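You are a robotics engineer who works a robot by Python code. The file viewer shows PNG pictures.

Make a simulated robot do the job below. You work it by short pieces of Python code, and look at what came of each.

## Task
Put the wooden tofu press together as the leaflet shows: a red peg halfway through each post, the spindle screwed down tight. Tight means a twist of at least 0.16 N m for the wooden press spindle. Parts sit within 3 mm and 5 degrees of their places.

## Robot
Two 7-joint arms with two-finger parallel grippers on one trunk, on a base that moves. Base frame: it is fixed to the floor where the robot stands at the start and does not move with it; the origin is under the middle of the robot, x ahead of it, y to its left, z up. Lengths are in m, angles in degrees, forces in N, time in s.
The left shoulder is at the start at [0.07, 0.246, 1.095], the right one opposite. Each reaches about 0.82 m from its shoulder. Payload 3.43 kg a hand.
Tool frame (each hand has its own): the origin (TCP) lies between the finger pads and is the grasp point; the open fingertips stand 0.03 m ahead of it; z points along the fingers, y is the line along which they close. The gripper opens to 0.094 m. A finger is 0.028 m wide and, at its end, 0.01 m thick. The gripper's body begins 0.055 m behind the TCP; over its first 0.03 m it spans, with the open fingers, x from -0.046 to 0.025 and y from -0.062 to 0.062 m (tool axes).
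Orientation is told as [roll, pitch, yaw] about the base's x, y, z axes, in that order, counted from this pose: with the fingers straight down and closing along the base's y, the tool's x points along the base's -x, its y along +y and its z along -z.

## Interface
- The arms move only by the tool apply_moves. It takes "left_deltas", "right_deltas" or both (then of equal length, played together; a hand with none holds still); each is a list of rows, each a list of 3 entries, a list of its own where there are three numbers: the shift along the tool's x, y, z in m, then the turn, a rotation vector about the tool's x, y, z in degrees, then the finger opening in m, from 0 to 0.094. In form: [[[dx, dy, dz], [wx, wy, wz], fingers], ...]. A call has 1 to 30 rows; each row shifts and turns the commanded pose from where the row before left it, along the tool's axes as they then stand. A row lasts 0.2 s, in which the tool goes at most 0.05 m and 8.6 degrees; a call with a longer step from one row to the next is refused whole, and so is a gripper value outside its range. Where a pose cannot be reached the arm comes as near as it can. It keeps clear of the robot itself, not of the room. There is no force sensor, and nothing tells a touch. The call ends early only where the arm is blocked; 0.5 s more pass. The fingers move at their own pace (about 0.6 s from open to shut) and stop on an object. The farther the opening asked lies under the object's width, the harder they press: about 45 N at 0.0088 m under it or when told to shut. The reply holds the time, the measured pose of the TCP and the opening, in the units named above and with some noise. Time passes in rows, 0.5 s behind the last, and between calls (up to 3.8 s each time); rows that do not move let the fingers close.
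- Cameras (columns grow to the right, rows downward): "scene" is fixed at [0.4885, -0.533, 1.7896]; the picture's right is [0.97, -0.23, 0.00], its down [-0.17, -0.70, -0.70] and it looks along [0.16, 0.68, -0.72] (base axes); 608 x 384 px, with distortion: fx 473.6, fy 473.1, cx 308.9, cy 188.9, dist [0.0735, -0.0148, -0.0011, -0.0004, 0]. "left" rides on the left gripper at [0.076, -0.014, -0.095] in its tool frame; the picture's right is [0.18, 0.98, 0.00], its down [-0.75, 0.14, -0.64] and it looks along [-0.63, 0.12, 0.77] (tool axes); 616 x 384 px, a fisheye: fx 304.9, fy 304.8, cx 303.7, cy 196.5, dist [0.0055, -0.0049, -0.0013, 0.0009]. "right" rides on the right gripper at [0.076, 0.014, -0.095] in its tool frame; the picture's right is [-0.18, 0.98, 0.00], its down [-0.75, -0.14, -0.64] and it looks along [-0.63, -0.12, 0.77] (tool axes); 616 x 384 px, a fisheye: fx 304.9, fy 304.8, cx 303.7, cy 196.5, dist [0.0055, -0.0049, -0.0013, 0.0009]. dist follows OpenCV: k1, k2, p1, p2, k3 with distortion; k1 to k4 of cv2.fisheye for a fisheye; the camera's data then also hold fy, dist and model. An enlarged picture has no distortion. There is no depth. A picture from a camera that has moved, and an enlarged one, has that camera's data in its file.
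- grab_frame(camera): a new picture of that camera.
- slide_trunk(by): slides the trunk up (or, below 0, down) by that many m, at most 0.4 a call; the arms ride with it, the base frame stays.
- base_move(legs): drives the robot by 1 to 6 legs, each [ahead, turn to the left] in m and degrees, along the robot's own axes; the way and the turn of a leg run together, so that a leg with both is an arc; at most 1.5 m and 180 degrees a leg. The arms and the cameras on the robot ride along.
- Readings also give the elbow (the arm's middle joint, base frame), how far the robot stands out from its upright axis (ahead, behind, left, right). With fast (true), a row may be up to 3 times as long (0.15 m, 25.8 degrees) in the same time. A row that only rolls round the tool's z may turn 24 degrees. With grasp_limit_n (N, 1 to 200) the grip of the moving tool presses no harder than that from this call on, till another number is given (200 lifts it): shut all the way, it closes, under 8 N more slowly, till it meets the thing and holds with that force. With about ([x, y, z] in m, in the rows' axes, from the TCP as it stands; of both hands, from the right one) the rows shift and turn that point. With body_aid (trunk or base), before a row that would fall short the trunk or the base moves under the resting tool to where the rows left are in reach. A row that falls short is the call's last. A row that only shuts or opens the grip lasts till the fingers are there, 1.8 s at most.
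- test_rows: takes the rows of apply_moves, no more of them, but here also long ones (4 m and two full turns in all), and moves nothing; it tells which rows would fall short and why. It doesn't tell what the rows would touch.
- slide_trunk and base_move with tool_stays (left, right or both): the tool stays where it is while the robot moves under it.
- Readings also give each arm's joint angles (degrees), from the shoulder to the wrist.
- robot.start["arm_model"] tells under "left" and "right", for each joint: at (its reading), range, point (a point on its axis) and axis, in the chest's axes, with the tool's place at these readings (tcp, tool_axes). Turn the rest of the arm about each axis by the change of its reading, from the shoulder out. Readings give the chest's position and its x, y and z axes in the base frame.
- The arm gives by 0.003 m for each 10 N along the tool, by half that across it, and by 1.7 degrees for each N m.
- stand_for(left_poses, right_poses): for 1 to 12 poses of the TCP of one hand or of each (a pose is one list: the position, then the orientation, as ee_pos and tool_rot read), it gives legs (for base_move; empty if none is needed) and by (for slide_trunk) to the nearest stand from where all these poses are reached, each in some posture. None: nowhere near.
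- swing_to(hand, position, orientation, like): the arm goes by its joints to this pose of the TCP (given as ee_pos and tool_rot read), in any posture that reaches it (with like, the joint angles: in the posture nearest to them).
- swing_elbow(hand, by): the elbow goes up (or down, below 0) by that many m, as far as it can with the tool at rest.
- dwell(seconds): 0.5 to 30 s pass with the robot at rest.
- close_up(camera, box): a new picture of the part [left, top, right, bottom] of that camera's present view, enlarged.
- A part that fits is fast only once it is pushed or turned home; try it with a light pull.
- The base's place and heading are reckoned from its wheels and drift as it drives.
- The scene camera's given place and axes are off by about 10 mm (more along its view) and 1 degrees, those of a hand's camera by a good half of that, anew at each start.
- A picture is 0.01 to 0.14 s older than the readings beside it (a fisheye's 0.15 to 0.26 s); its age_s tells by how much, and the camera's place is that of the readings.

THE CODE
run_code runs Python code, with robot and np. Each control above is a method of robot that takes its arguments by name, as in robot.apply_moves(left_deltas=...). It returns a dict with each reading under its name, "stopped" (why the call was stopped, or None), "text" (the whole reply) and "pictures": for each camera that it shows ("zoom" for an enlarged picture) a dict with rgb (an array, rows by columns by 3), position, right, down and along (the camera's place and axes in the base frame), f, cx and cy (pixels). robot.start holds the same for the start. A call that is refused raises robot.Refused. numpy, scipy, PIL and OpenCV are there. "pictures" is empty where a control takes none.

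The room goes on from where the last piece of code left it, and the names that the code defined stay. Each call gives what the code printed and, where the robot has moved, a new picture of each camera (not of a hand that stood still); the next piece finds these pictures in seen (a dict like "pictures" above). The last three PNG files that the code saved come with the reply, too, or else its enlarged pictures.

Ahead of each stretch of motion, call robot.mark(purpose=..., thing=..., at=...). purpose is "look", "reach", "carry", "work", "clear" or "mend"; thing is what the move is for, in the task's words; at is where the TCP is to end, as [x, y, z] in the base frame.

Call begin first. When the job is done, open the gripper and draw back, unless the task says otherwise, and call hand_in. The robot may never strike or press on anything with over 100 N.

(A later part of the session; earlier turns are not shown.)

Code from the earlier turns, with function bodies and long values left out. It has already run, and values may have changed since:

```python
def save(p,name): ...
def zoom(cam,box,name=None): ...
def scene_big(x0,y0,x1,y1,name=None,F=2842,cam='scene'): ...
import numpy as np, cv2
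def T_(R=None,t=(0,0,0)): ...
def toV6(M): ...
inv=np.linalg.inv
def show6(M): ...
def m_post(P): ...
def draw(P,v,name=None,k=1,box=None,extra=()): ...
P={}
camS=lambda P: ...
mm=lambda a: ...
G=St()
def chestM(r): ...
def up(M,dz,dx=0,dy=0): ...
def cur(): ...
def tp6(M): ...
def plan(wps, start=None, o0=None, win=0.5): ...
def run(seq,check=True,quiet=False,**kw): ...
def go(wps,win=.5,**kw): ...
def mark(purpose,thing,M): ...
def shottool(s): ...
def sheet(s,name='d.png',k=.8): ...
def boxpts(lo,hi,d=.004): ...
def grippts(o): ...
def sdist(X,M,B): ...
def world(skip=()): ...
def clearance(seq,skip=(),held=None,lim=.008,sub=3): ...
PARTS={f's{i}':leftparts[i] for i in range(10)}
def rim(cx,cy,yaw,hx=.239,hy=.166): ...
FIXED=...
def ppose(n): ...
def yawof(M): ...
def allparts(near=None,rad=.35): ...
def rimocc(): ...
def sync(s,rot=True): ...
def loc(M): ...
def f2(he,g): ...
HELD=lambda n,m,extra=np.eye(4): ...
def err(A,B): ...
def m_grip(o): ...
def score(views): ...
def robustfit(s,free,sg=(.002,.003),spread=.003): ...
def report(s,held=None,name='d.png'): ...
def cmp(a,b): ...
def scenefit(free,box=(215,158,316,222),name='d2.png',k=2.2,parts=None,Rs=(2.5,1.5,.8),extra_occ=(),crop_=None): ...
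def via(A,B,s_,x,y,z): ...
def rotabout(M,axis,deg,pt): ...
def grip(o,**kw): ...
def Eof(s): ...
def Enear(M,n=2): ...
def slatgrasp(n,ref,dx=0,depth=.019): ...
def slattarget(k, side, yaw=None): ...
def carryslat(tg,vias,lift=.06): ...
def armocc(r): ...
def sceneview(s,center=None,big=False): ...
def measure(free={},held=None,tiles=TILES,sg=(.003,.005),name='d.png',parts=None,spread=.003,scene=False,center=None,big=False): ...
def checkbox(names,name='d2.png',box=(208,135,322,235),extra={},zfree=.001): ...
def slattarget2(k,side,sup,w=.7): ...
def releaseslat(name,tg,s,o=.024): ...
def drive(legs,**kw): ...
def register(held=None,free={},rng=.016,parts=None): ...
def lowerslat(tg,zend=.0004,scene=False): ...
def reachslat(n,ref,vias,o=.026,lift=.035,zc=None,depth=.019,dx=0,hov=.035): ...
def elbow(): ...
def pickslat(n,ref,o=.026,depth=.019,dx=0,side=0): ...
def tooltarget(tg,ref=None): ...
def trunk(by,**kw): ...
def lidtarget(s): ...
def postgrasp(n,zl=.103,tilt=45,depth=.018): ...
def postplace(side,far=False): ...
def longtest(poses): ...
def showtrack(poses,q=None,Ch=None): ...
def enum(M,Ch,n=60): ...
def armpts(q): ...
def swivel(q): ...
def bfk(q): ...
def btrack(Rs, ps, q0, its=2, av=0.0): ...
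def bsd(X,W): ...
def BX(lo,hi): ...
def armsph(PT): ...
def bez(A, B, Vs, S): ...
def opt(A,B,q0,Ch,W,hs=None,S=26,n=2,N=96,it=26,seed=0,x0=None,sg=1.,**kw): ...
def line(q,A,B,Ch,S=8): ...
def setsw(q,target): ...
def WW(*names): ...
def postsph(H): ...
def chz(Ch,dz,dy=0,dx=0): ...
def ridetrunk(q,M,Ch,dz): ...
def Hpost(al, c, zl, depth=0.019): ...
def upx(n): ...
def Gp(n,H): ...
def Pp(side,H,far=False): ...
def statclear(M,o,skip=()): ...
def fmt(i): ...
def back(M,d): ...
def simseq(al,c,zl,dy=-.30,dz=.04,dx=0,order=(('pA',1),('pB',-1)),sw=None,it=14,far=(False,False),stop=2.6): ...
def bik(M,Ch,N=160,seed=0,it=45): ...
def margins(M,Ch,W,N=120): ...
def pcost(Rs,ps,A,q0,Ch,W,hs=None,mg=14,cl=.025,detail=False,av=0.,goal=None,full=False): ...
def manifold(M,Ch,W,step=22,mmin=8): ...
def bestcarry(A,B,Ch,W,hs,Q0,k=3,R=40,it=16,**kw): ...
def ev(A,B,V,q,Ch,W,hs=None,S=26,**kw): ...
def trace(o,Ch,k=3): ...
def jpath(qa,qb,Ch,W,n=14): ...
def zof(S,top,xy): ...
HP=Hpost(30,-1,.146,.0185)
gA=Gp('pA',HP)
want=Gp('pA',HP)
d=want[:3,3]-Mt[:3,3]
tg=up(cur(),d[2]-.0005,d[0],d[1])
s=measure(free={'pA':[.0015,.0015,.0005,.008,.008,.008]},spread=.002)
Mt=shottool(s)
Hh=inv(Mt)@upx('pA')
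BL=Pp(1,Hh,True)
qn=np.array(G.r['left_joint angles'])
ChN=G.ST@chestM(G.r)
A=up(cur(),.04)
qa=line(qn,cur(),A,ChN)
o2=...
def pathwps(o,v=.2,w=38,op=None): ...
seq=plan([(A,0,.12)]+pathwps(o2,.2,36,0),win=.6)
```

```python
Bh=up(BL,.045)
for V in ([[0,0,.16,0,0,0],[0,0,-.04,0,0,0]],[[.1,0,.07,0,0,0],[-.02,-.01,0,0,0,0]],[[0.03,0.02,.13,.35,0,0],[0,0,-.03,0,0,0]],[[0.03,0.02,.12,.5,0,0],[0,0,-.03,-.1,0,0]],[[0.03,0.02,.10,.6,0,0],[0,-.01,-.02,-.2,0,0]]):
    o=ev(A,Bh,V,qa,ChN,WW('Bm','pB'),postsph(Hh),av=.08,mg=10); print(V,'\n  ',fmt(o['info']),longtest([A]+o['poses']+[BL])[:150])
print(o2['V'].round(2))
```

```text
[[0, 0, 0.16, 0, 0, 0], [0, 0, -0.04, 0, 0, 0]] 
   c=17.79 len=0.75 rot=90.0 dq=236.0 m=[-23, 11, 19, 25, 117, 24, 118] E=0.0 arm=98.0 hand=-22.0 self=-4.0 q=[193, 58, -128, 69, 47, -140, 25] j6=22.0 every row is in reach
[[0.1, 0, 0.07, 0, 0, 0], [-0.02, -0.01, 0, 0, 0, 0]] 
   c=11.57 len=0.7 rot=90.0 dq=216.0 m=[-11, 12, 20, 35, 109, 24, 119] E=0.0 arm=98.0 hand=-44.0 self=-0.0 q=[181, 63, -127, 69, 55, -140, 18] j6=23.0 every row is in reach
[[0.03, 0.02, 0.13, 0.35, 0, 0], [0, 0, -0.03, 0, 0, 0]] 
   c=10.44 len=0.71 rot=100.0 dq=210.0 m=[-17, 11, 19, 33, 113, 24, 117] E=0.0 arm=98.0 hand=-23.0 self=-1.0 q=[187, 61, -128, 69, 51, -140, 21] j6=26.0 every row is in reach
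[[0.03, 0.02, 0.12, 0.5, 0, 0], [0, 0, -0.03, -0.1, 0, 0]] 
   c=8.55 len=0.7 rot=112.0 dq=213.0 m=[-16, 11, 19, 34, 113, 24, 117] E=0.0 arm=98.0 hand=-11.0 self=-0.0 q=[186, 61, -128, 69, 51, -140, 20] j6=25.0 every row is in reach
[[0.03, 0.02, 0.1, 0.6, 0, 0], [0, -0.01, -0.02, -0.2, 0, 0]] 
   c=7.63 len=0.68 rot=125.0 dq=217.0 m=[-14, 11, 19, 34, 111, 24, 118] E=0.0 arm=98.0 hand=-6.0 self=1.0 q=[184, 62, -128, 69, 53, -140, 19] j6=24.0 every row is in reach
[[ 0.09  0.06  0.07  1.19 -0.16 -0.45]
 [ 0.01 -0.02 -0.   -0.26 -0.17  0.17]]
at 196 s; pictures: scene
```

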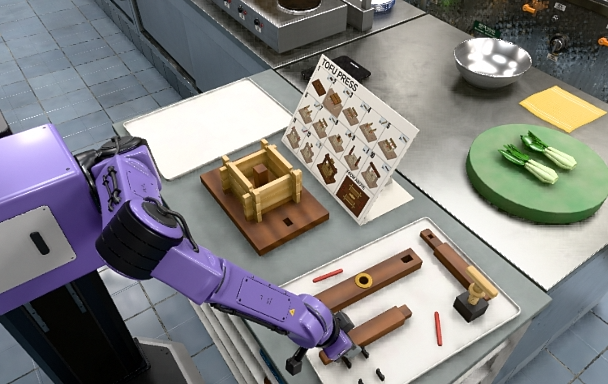

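```python
seq=plan([(A,0,.14)]+pathwps(o2,.22,41.5,0),win=.5); print(len(seq))
clearance(seq,held=(m_post(P)[1],Hh),lim=.035)
mark('carry','post',BL); run(seq); print(elbow(),swivel(np.array(G.r['left_joint angles'])))
G.E=np.eye(4)
s=measure(free={'h':[.001,.0005,.001,.004,.015,.004]},held=(m_post,'h',G.flip),spread=.004)
print(show6(s['part']),show6(s['H']))
```

```text
29
rows 29 clear {('grip', 'table'): (5.8, 0), ('grip', 'rests'): (3.6, 0), ('held', 'table'): (0.3, 0), ('held', 'rimR'): (23.5, 0), ('held', 'rests'): (1.0, 0), ('held', 'B'): (20.9, 28)}
t 202.8 cmd [ 22.64 128.47 192.08   0.28 -60.11  -0.05] open 0.0351 
  read-cmd [ 0.18  0.96 -0.05  0.13 -0.51 -0.25] fk-cmd [-0.27  1.91 -0.66  0.04 -0.5  -0.08] 
  q [150.1, 70.6, -118.2, 69.2, 73.0, -142.3, 6.1] chest [0.055, 0.1678, 1.1734]
[-38.8 -98.  393.3] 55.81944200466587
scores [706, 692, 576, 398, 710, 616]
n 1059 med 0.28 inl 0.88
seen [ 23.45 129.82 191.44   0.59 -59.68   0.7 ] seen-cmd [ 0.81  1.35 -0.64  0.31  0.43  0.75] seen-read [ 0.6  0.4 -0.6  0.3 -0.1  0.5]
h [-116.18   -0.21   93.04 -179.45   60.06 -179.42] part [  1.79 130.53  44.19   0.41  -0.38  -0.31]
[  1.79 130.53  44.19   0.41  -0.38  -0.31] [-116.18   -0.21   93.04 -179.45   60.06 -179.42]
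at 203 s; pictures: scene, left, d.png
```

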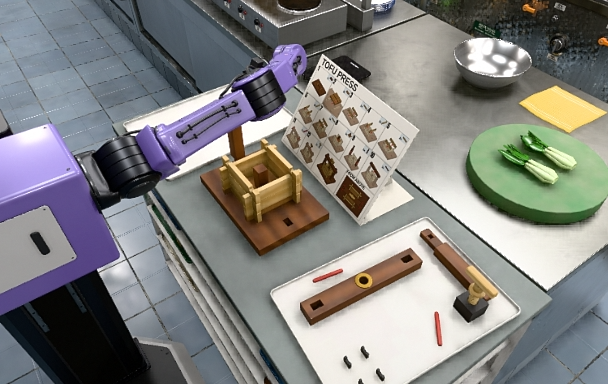

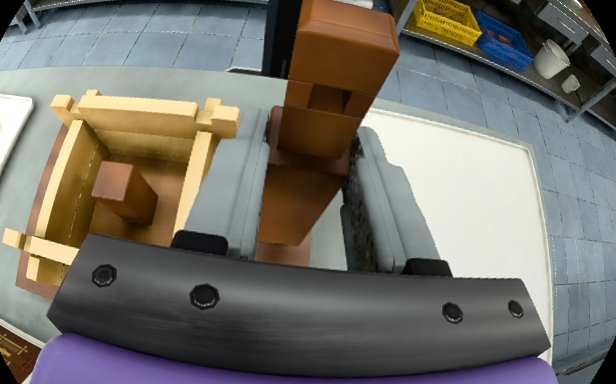

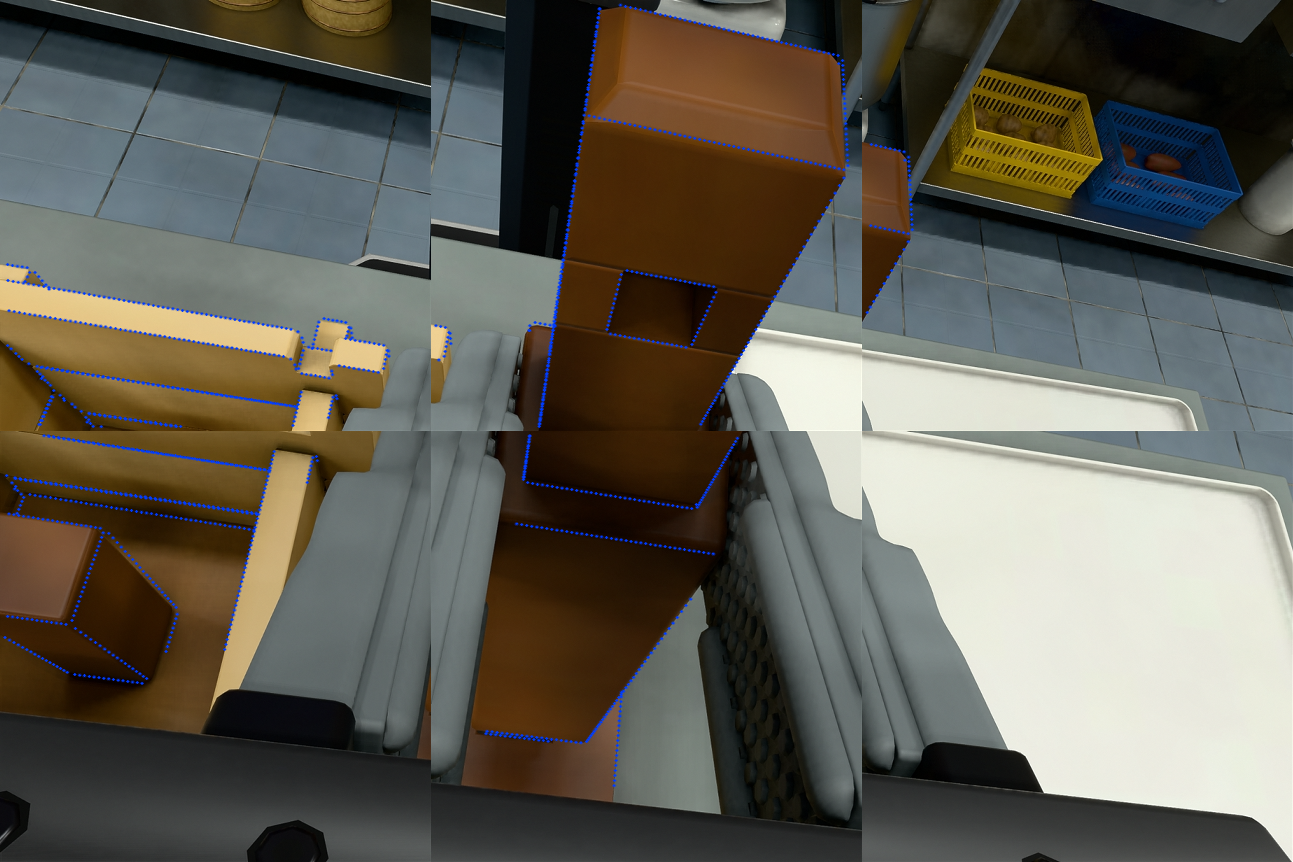

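```python
TL=[(0,80,150,230),(110,70,260,220),(0,170,150,320),(245,0,395,150),(245,100,395,250),(240,190,330,280)]
G.E=np.eye(4)
s=measure(free={'h':[.001,.0005,.001,.004,.015,.004]},held=(m_post,'h',G.flip),tiles=TL,spread=.002)
save(s['ps'][5]['rgb'],'a.png')
S=scene_big(215,115,275,175,None,F=6000)
Mp=s['part']
save(draw(P,dict(p=S,cam=camS,parts=[(m_post,lambda P:Mp)]+[PARTS[n] for n in PARTS if n not in('pB','Bm')]),None,1),'b.png')
```

```text
scores [1032, 1015, 833, 548, 1020, 803]
n 1650 med 0.35 inl 0.85
seen [ 23.69 129.94 191.43   0.51 -59.74   0.63] seen-cmd [ 1.05  1.47 -0.65  0.23  0.37  0.68] seen-read [ 0.9  0.5 -0.6  0.3 -0.1  0.4]
h [-116.18   -0.32   93.02 -179.52   60.07 -179.46] part [  1.87 130.45  44.21   0.34  -0.32  -0.3 ]
at 203 s; pictures: d.png, a.png, b.png
```

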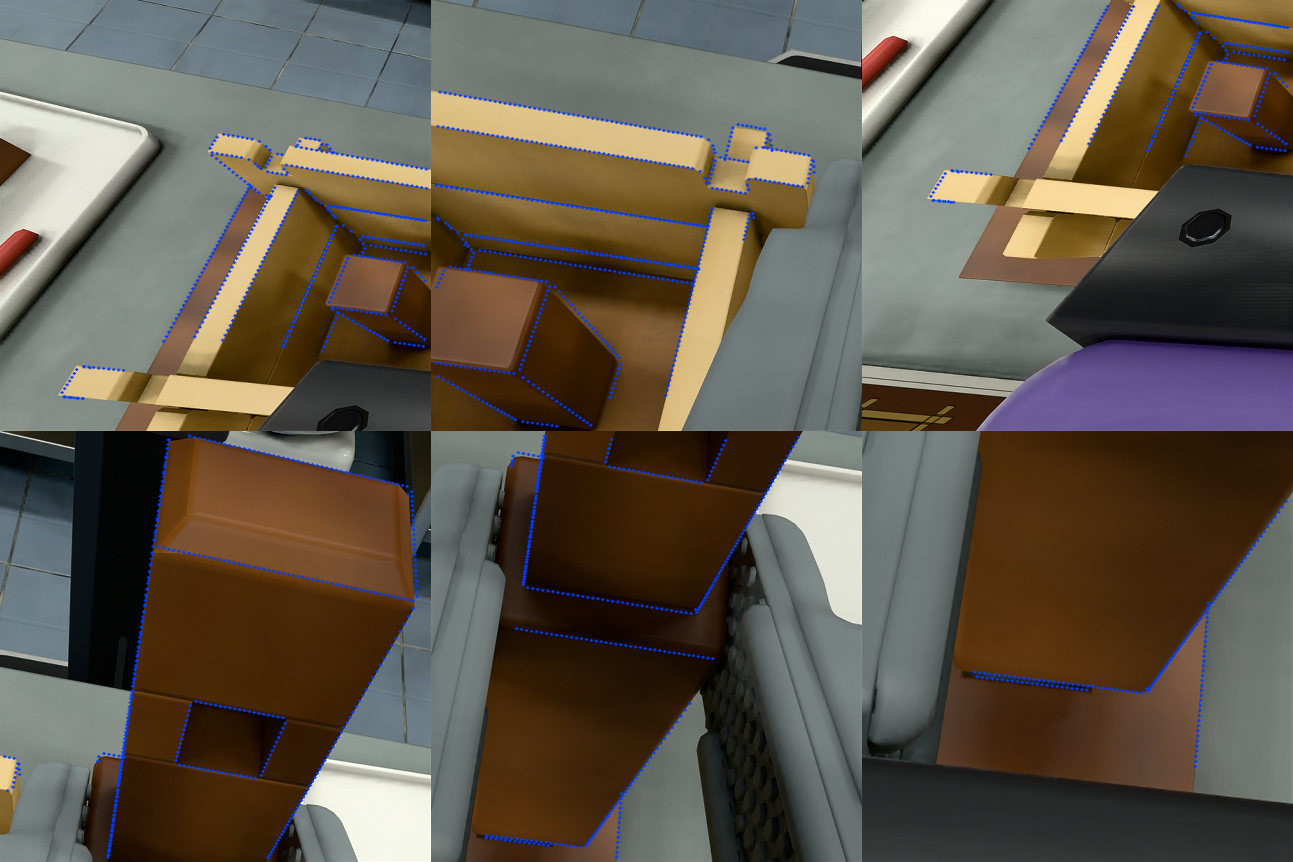

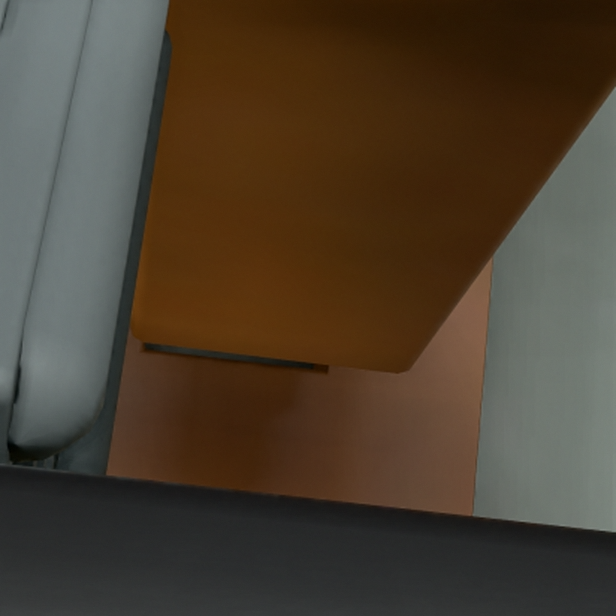

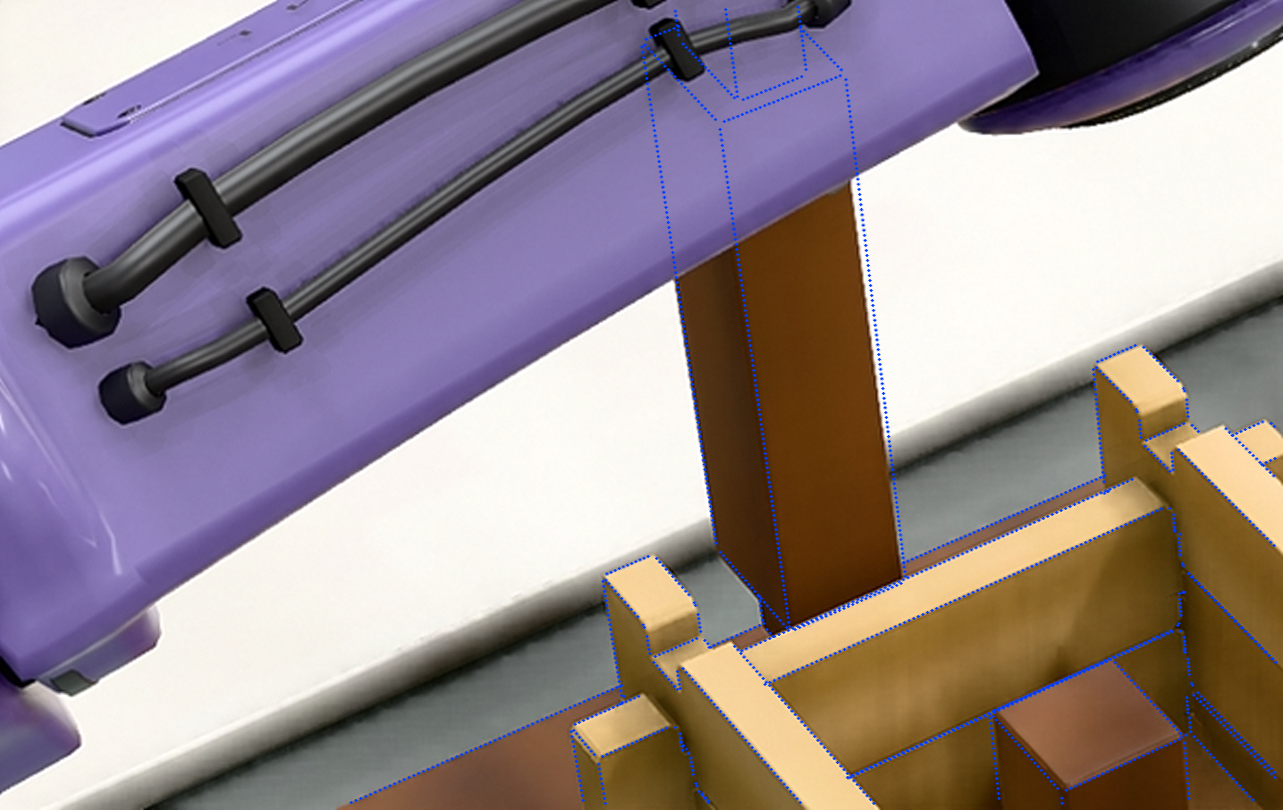

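```python
def moveheld(s,Mtarget):
    # commanded pose that brings the held part from its seen pose to Mtarget
    D=Mtarget@inv(s['part']); Mt=shottool(s); new=D@Mt; K=cur()
    return T_(new[:3,:3]@Mt[:3,:3].T@K[:3,:3],K[:3,3]+new[:3,3]-Mt[:3,3])
HS=[.0005,.0003,.0005,.002,.01,.002]
tg=moveheld(s,T_(None,(0,.128,.0285))); print(tp6(tg))
go([(tg,0,.04)],win=.4)
s=measure(free={'h':HS},held=(m_post,'h',G.flip),tiles=TL,spread=.002); save(s['ps'][5]['rgb'],'a.png')
```

```text
[ 21.6  126.99 176.25  -0.   -60.43  -0.72]
t 204.0 cmd [ 21.6  126.99 176.25  -0.   -60.43  -0.72] open 0.0351 
  read-cmd [-0.25  2.23  1.08  0.01 -0.43  0.03] fk-cmd [-0.68  1.81 -0.78  0.03 -0.54  0.13] 
  q [150.3, 71.9, -116.8, 69.0, 72.4, -140.7, 6.3] chest [0.0551, 0.1678, 1.1734]
scores [1052, 1054, 1044, 1056, 975, 1054]
n 1738 med 0.38 inl 0.86
seen [ 22.65 128.83 177.36   0.01 -60.04  -0.33] seen-cmd [1.05 1.84 1.11 0.01 0.39 0.39] seen-read [ 1.3 -0.4  0.  -0.  -0.   0.4]
h [-116.2    -0.32   93.04 -179.53   60.07 -179.48] part [  0.08 127.97  30.23  -0.15  -0.04   0.04]
at 204 s; pictures: scene, left, d.png, a.png
```

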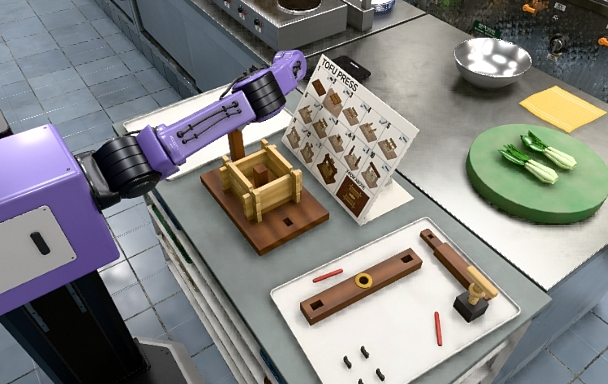

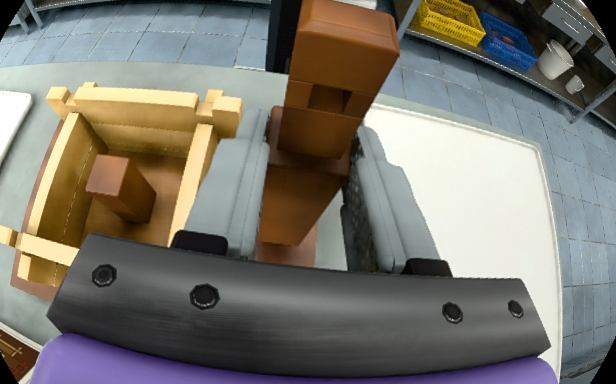

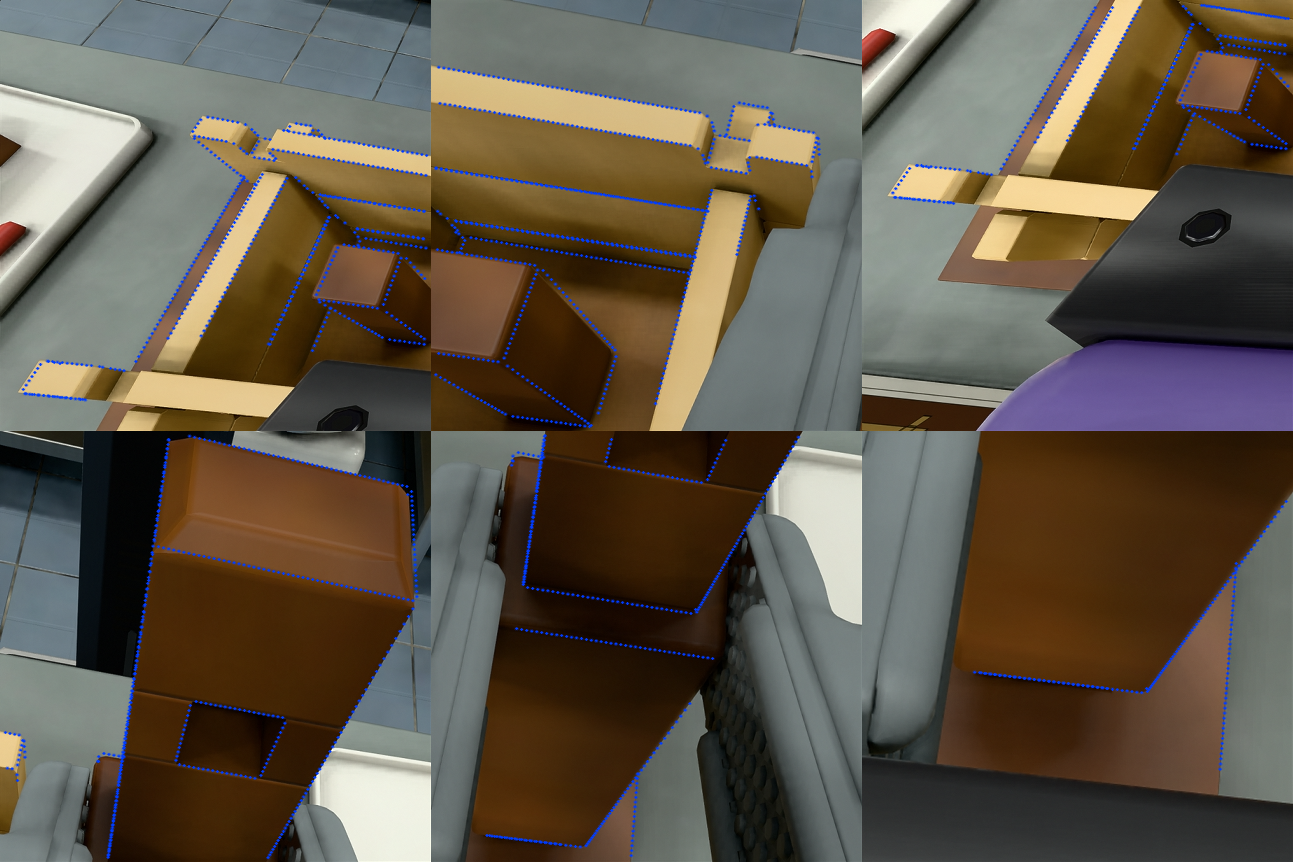

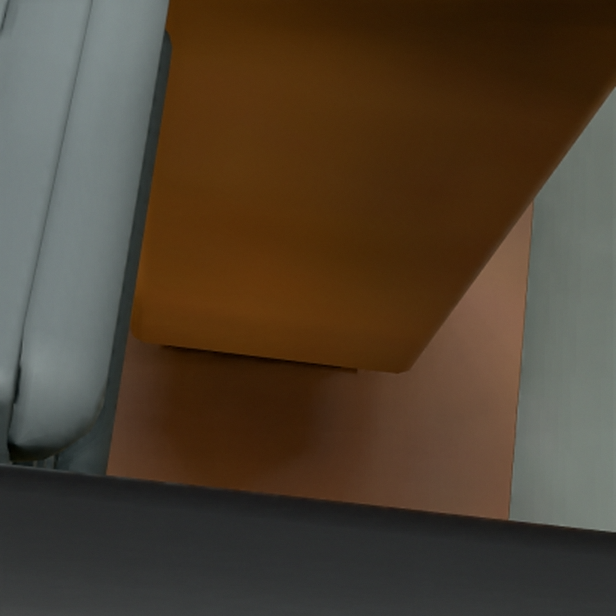

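```python
tg=up(cur(),-.0300); 
go([(tg,0,.025)],win=.4); print(show6(chestM(G.r)))
s=measure(free={'h':HS},held=(m_post,'h',G.flip),tiles=TL,spread=.003)
```

```text
t 206.0 cmd [ 21.6  126.99 146.25  -0.   -60.43  -0.72] open 0.0351 
  read-cmd [ 0.05 -0.44  3.38  0.11 -0.23 -0.04] fk-cmd [ 0.38  1.61  3.08  0.13 -0.11 -0.09] 
  q [150.6, 75.0, -114.7, 66.6, 71.4, -138.6, 7.1] chest [0.0537, 0.1669, 1.1733]
[  53.7   166.9  1173.3     0.04    0.02  -69.15]
scores [1016, 1045, 1003, 847, 908, 1031]
n 1881 med 0.49 inl 0.83
seen [ 23.75 127.94 149.79   0.33 -60.27   0.05] seen-cmd [2.15 0.95 3.54 0.33 0.16 0.77] seen-read [ 2.1  1.4  0.2  0.2 -0.1  0.6]
h [-116.19   -0.33   93.06 -179.55   60.08 -179.49] part [  0.56 127.56   2.74   0.03   0.19   0.04]
at 206 s; pictures: scene, left, d.png
```

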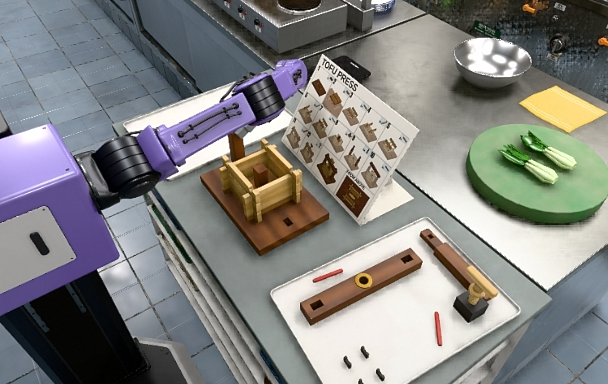

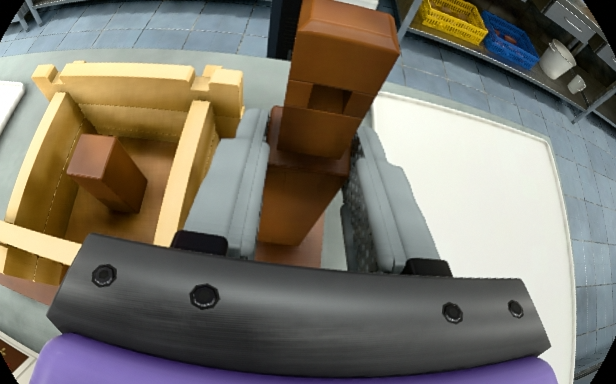

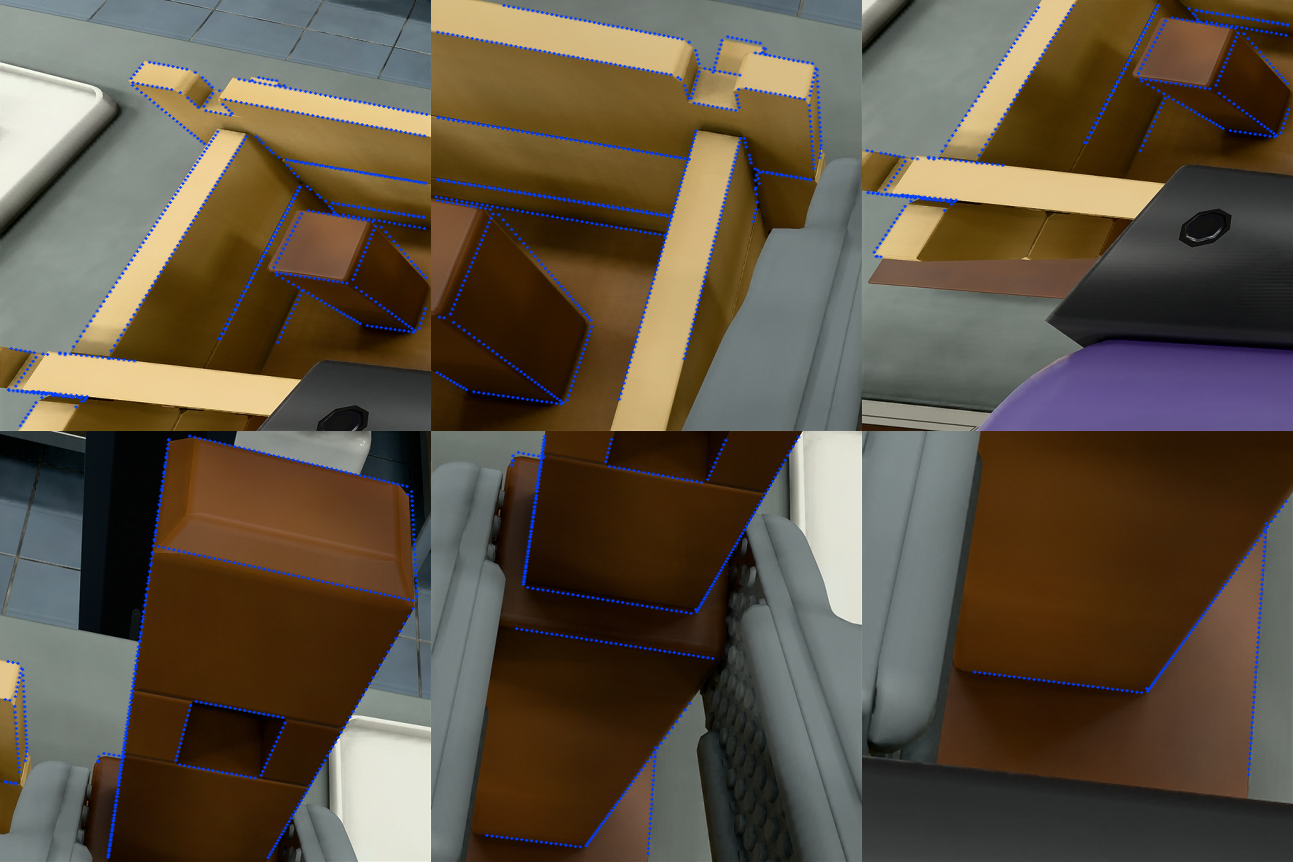

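```python
S=scene_big(210,105,275,175,None,F=6000); Mp=s['part']
save(draw(P,dict(p=S,cam=camS,parts=[(m_post,lambda P:Mp)]+[PARTS[n] for n in PARTS if n not in('pB','Bm')]),None,1),'b.png')
z=zoom('left',(245,215,325,275)); save(np.clip((z['rgb']/255.)**.6*255,0,255).astype(np.uint8),'a.png')
```

```text
at 206 s; pictures: b.png, a.png
```

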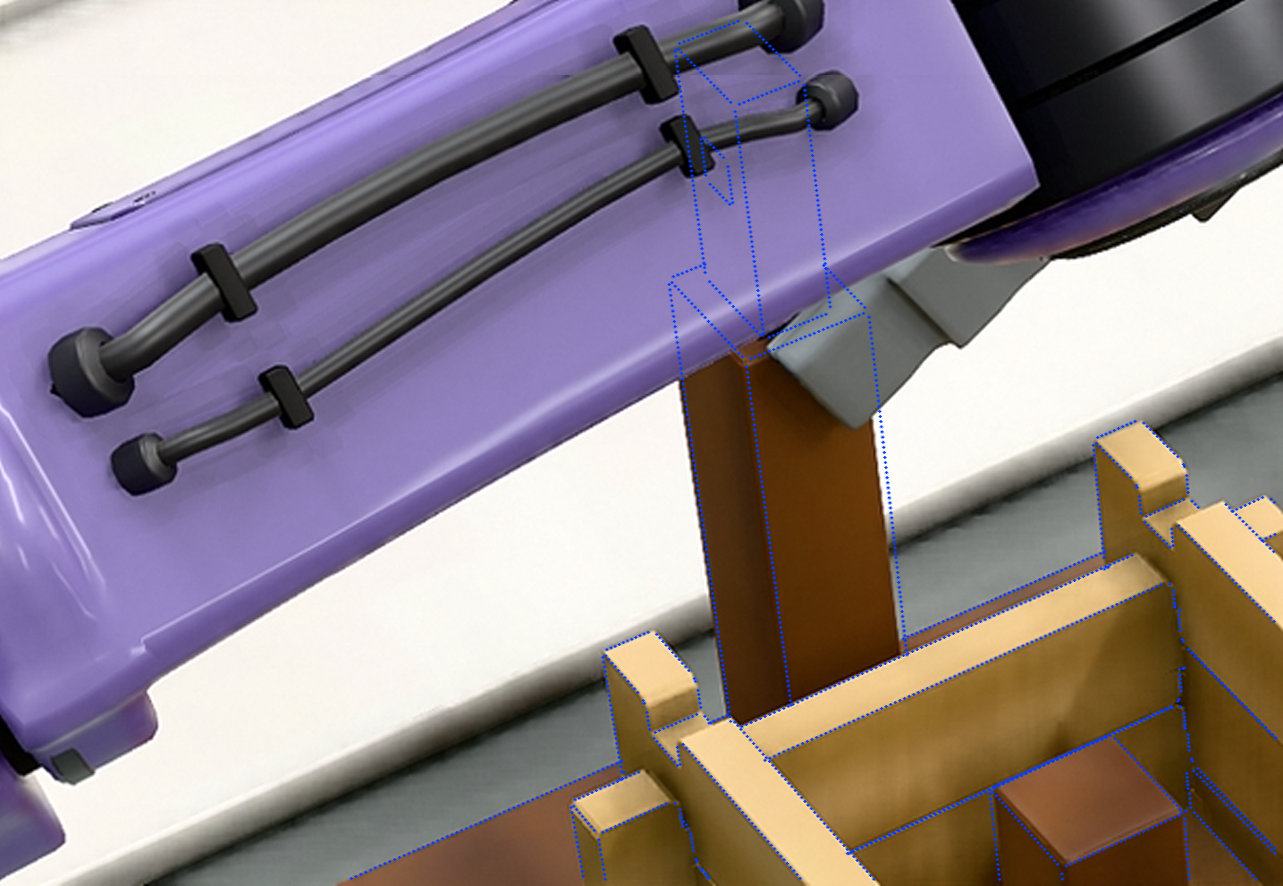

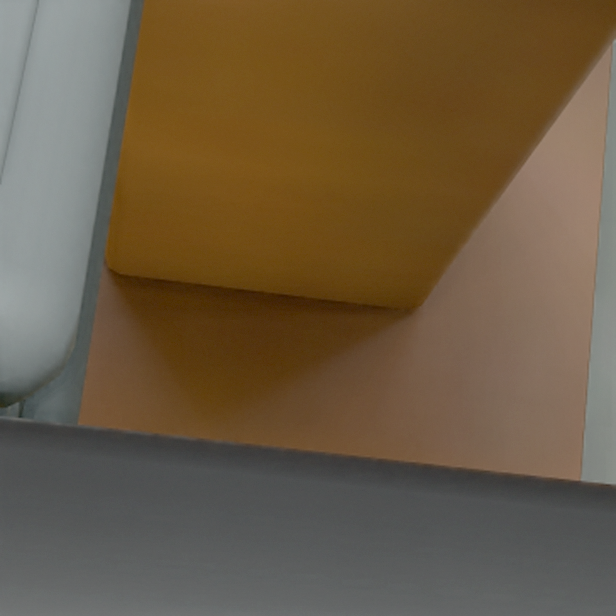

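```python
mark('work','post',up(cur(),-.0025))
try: go([(up(cur(),-.0025),0,.01)],win=.2)
except RuntimeError as e: print(e)
print(show6(chestM(G.r)))
s=measure(free={'h':HS},held=(m_post,'h',G.flip),tiles=TL,spread=.003)
S=scene_big(225,120,260,165,None,F=9000); Mp=s['part']
save(draw(P,dict(p=S,cam=camS,parts=[(m_post,lambda P:T_(None,(0,.128,0)))]+[PARTS[n] for n in PARTS if n not in('pB','Bm')]),None,1),'b.png')
```

```text
t 206.7 cmd [ 21.6  126.99 143.75  -0.   -60.43  -0.72] open 0.0351 
  read-cmd [-0.02 -0.63  5.88  0.11 -0.33  0.06] fk-cmd [-0.11  0.22  4.99  0.04 -0.1  -0.06] 
  q [150.7, 75.1, -114.7, 66.5, 71.5, -138.7, 7.2] chest [0.0535, 0.1655, 1.173]
[  53.5   165.5  1173.      0.08    0.03  -69.15]
scores [1006, 1017, 629, 1057, 901, 1027]
n 1874 med 0.49 inl 0.82
seen [ 23.84 127.73 149.78   0.44 -60.32   0.23] seen-cmd [2.24 0.74 6.03 0.44 0.11 0.95] seen-read [ 2.3  1.4  0.2  0.2 -0.2  0.7]
h [-116.21   -0.32   93.07 -179.56   60.09 -179.51] part [  0.53 127.61   2.73   0.13   0.23  -0.01]
at 207 s; pictures: scene, d.png, b.png
```

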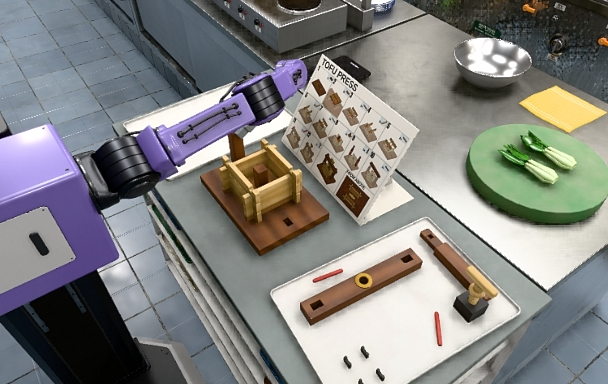

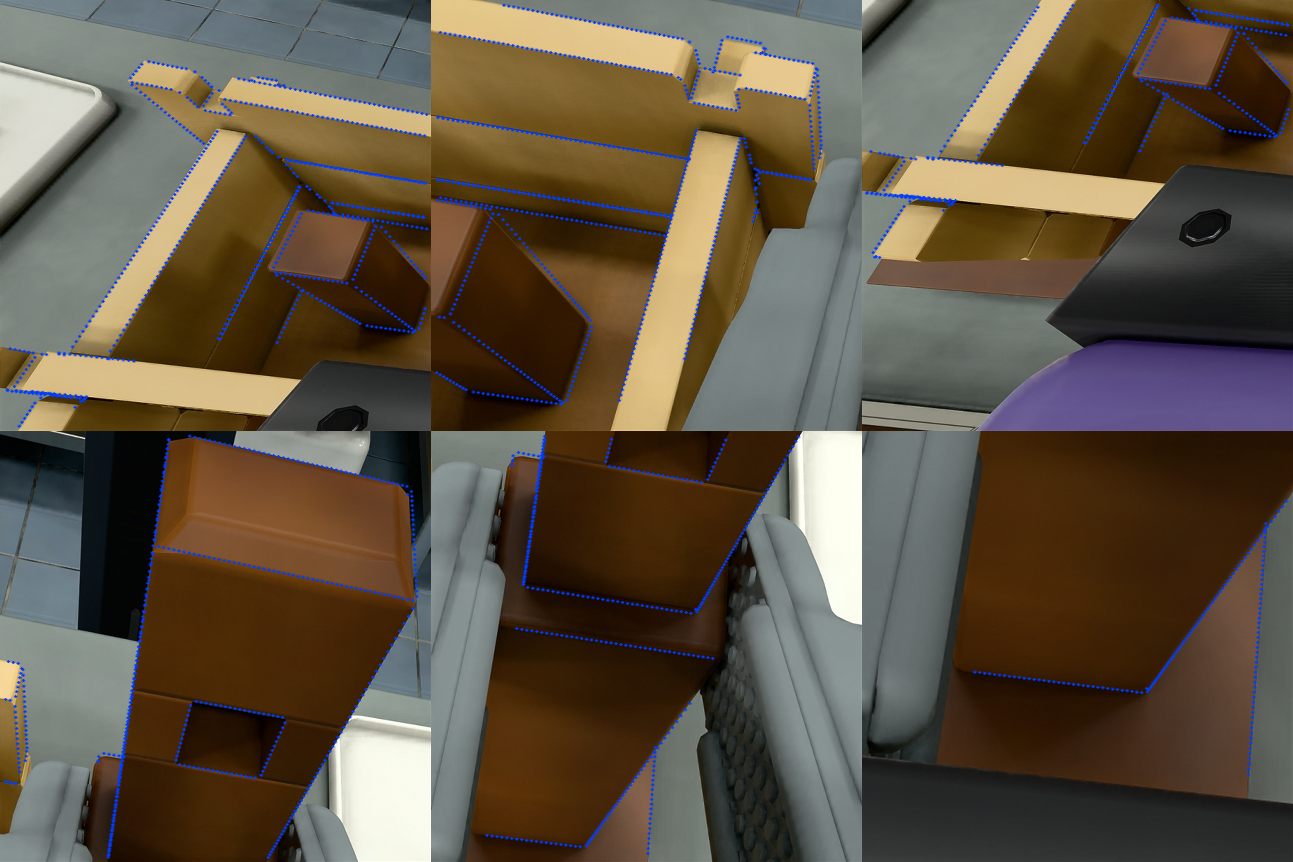

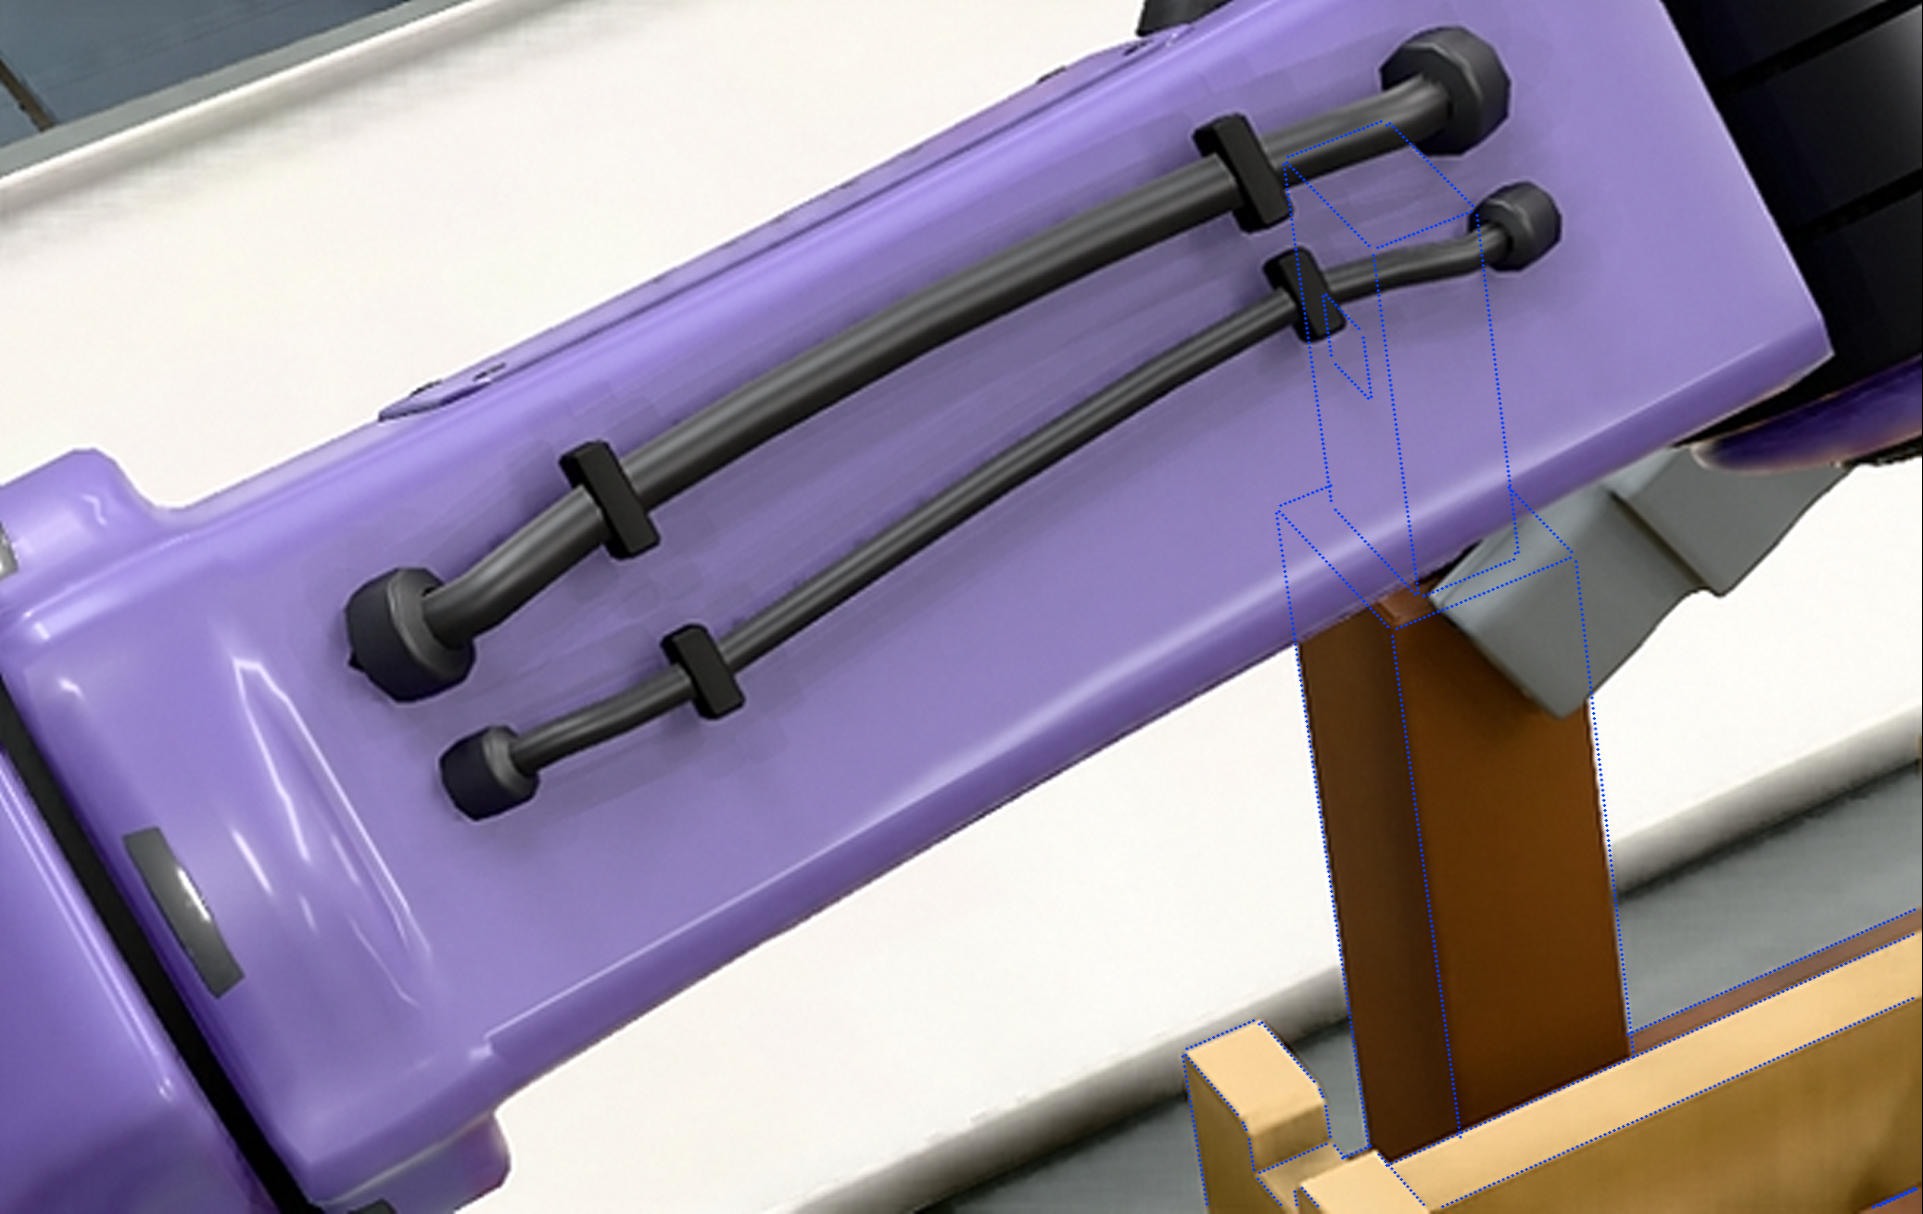

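```python
Kpress=cur().copy(); zseat=s['part'][2,3]
go([(up(cur(),.0072,.0008,-.0003),0,.015)],win=.2); print(show6(chestM(G.r)))
s=measure(free={'h':HS},held=(m_post,'h',G.flip),tiles=TL,spread=.003)
```

```text
t 207.6 cmd [ 22.4  126.69 150.95  -0.   -60.43  -0.72] open 0.0351 
  read-cmd [-1.04 -0.35 -1.22  0.21 -0.23 -0.11] fk-cmd [-0.53  1.94 -0.53  0.11 -0.23 -0.  ] 
  q [150.4, 74.4, -114.4, 67.4, 70.9, -138.0, 6.7] chest [0.0545, 0.1685, 1.1738]
[  54.5   168.5  1173.8    -0.02   -0.01  -69.13]
scores [607, 1045, 703, 622, 602, 594]
n 1884 med 0.51 inl 0.82
seen [ 23.9  127.88 149.75   0.34 -60.33   0.07] seen-cmd [ 1.5   1.19 -1.2   0.34  0.1   0.79] seen-read [ 2.5  1.5  0.   0.1 -0.1  0.4]
h [-116.21   -0.31   93.06 -179.57   60.09 -179.52] part [  0.55 127.55   2.71   0.05   0.25   0.03]
at 208 s; pictures: scene, d.png
```

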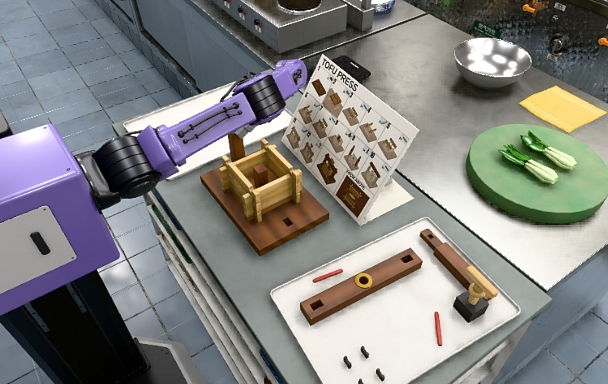

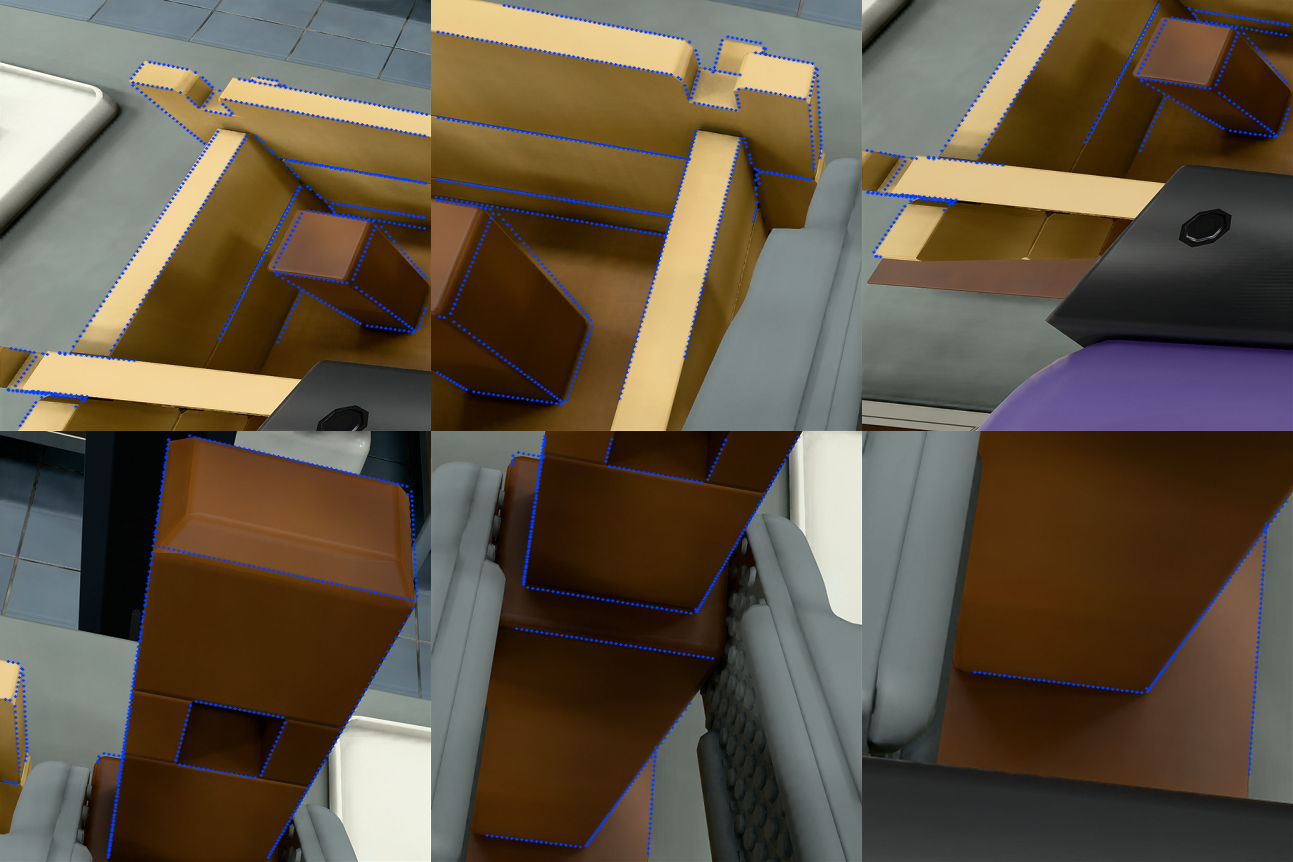

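```python
go([(up(cur(),.0015),0,.015)],win=.1); print(show6(chestM(G.r)))
s=measure(free={'h':HS},held=(m_post,'h',G.flip),tiles=TL,spread=.003)
checkbox(['B'])
```

```text
t 208.1 cmd [ 22.4  126.69 152.45  -0.   -60.43  -0.72] open 0.0351 
  read-cmd [-0.3   0.22 -0.82  0.11 -0.33 -0.14] fk-cmd [-0.29  2.81  0.11  0.11 -0.27  0.04] 
  q [150.4, 74.4, -114.8, 67.3, 71.3, -138.4, 6.7] chest [0.0545, 0.1685, 1.174]
[  54.5   168.5  1174.     -0.02   -0.01  -69.14]
scores [1034, 1028, 1016, 760, 967, 1033]
n 1865 med 0.5 inl 0.82
seen [ 24.15 128.18 151.43   0.38 -60.22   0.  ] seen-cmd [ 1.75  1.49 -1.02  0.38  0.21  0.72] seen-read [ 2.   1.3 -0.2  0.3 -0.1  0.5]
h [-116.21   -0.32   93.04 -179.58   60.09 -179.53] part [  1.11 127.71   4.35   0.01   0.13   0.14]
n 1863 med 0.42 inl 0.88
B [-0.4  -0.38  0.99  0.01  0.14  0.02] [0.2 0.4 0.5 1.7 1.7 1. ]
at 208 s; pictures: scene, d.png, d2.png
```

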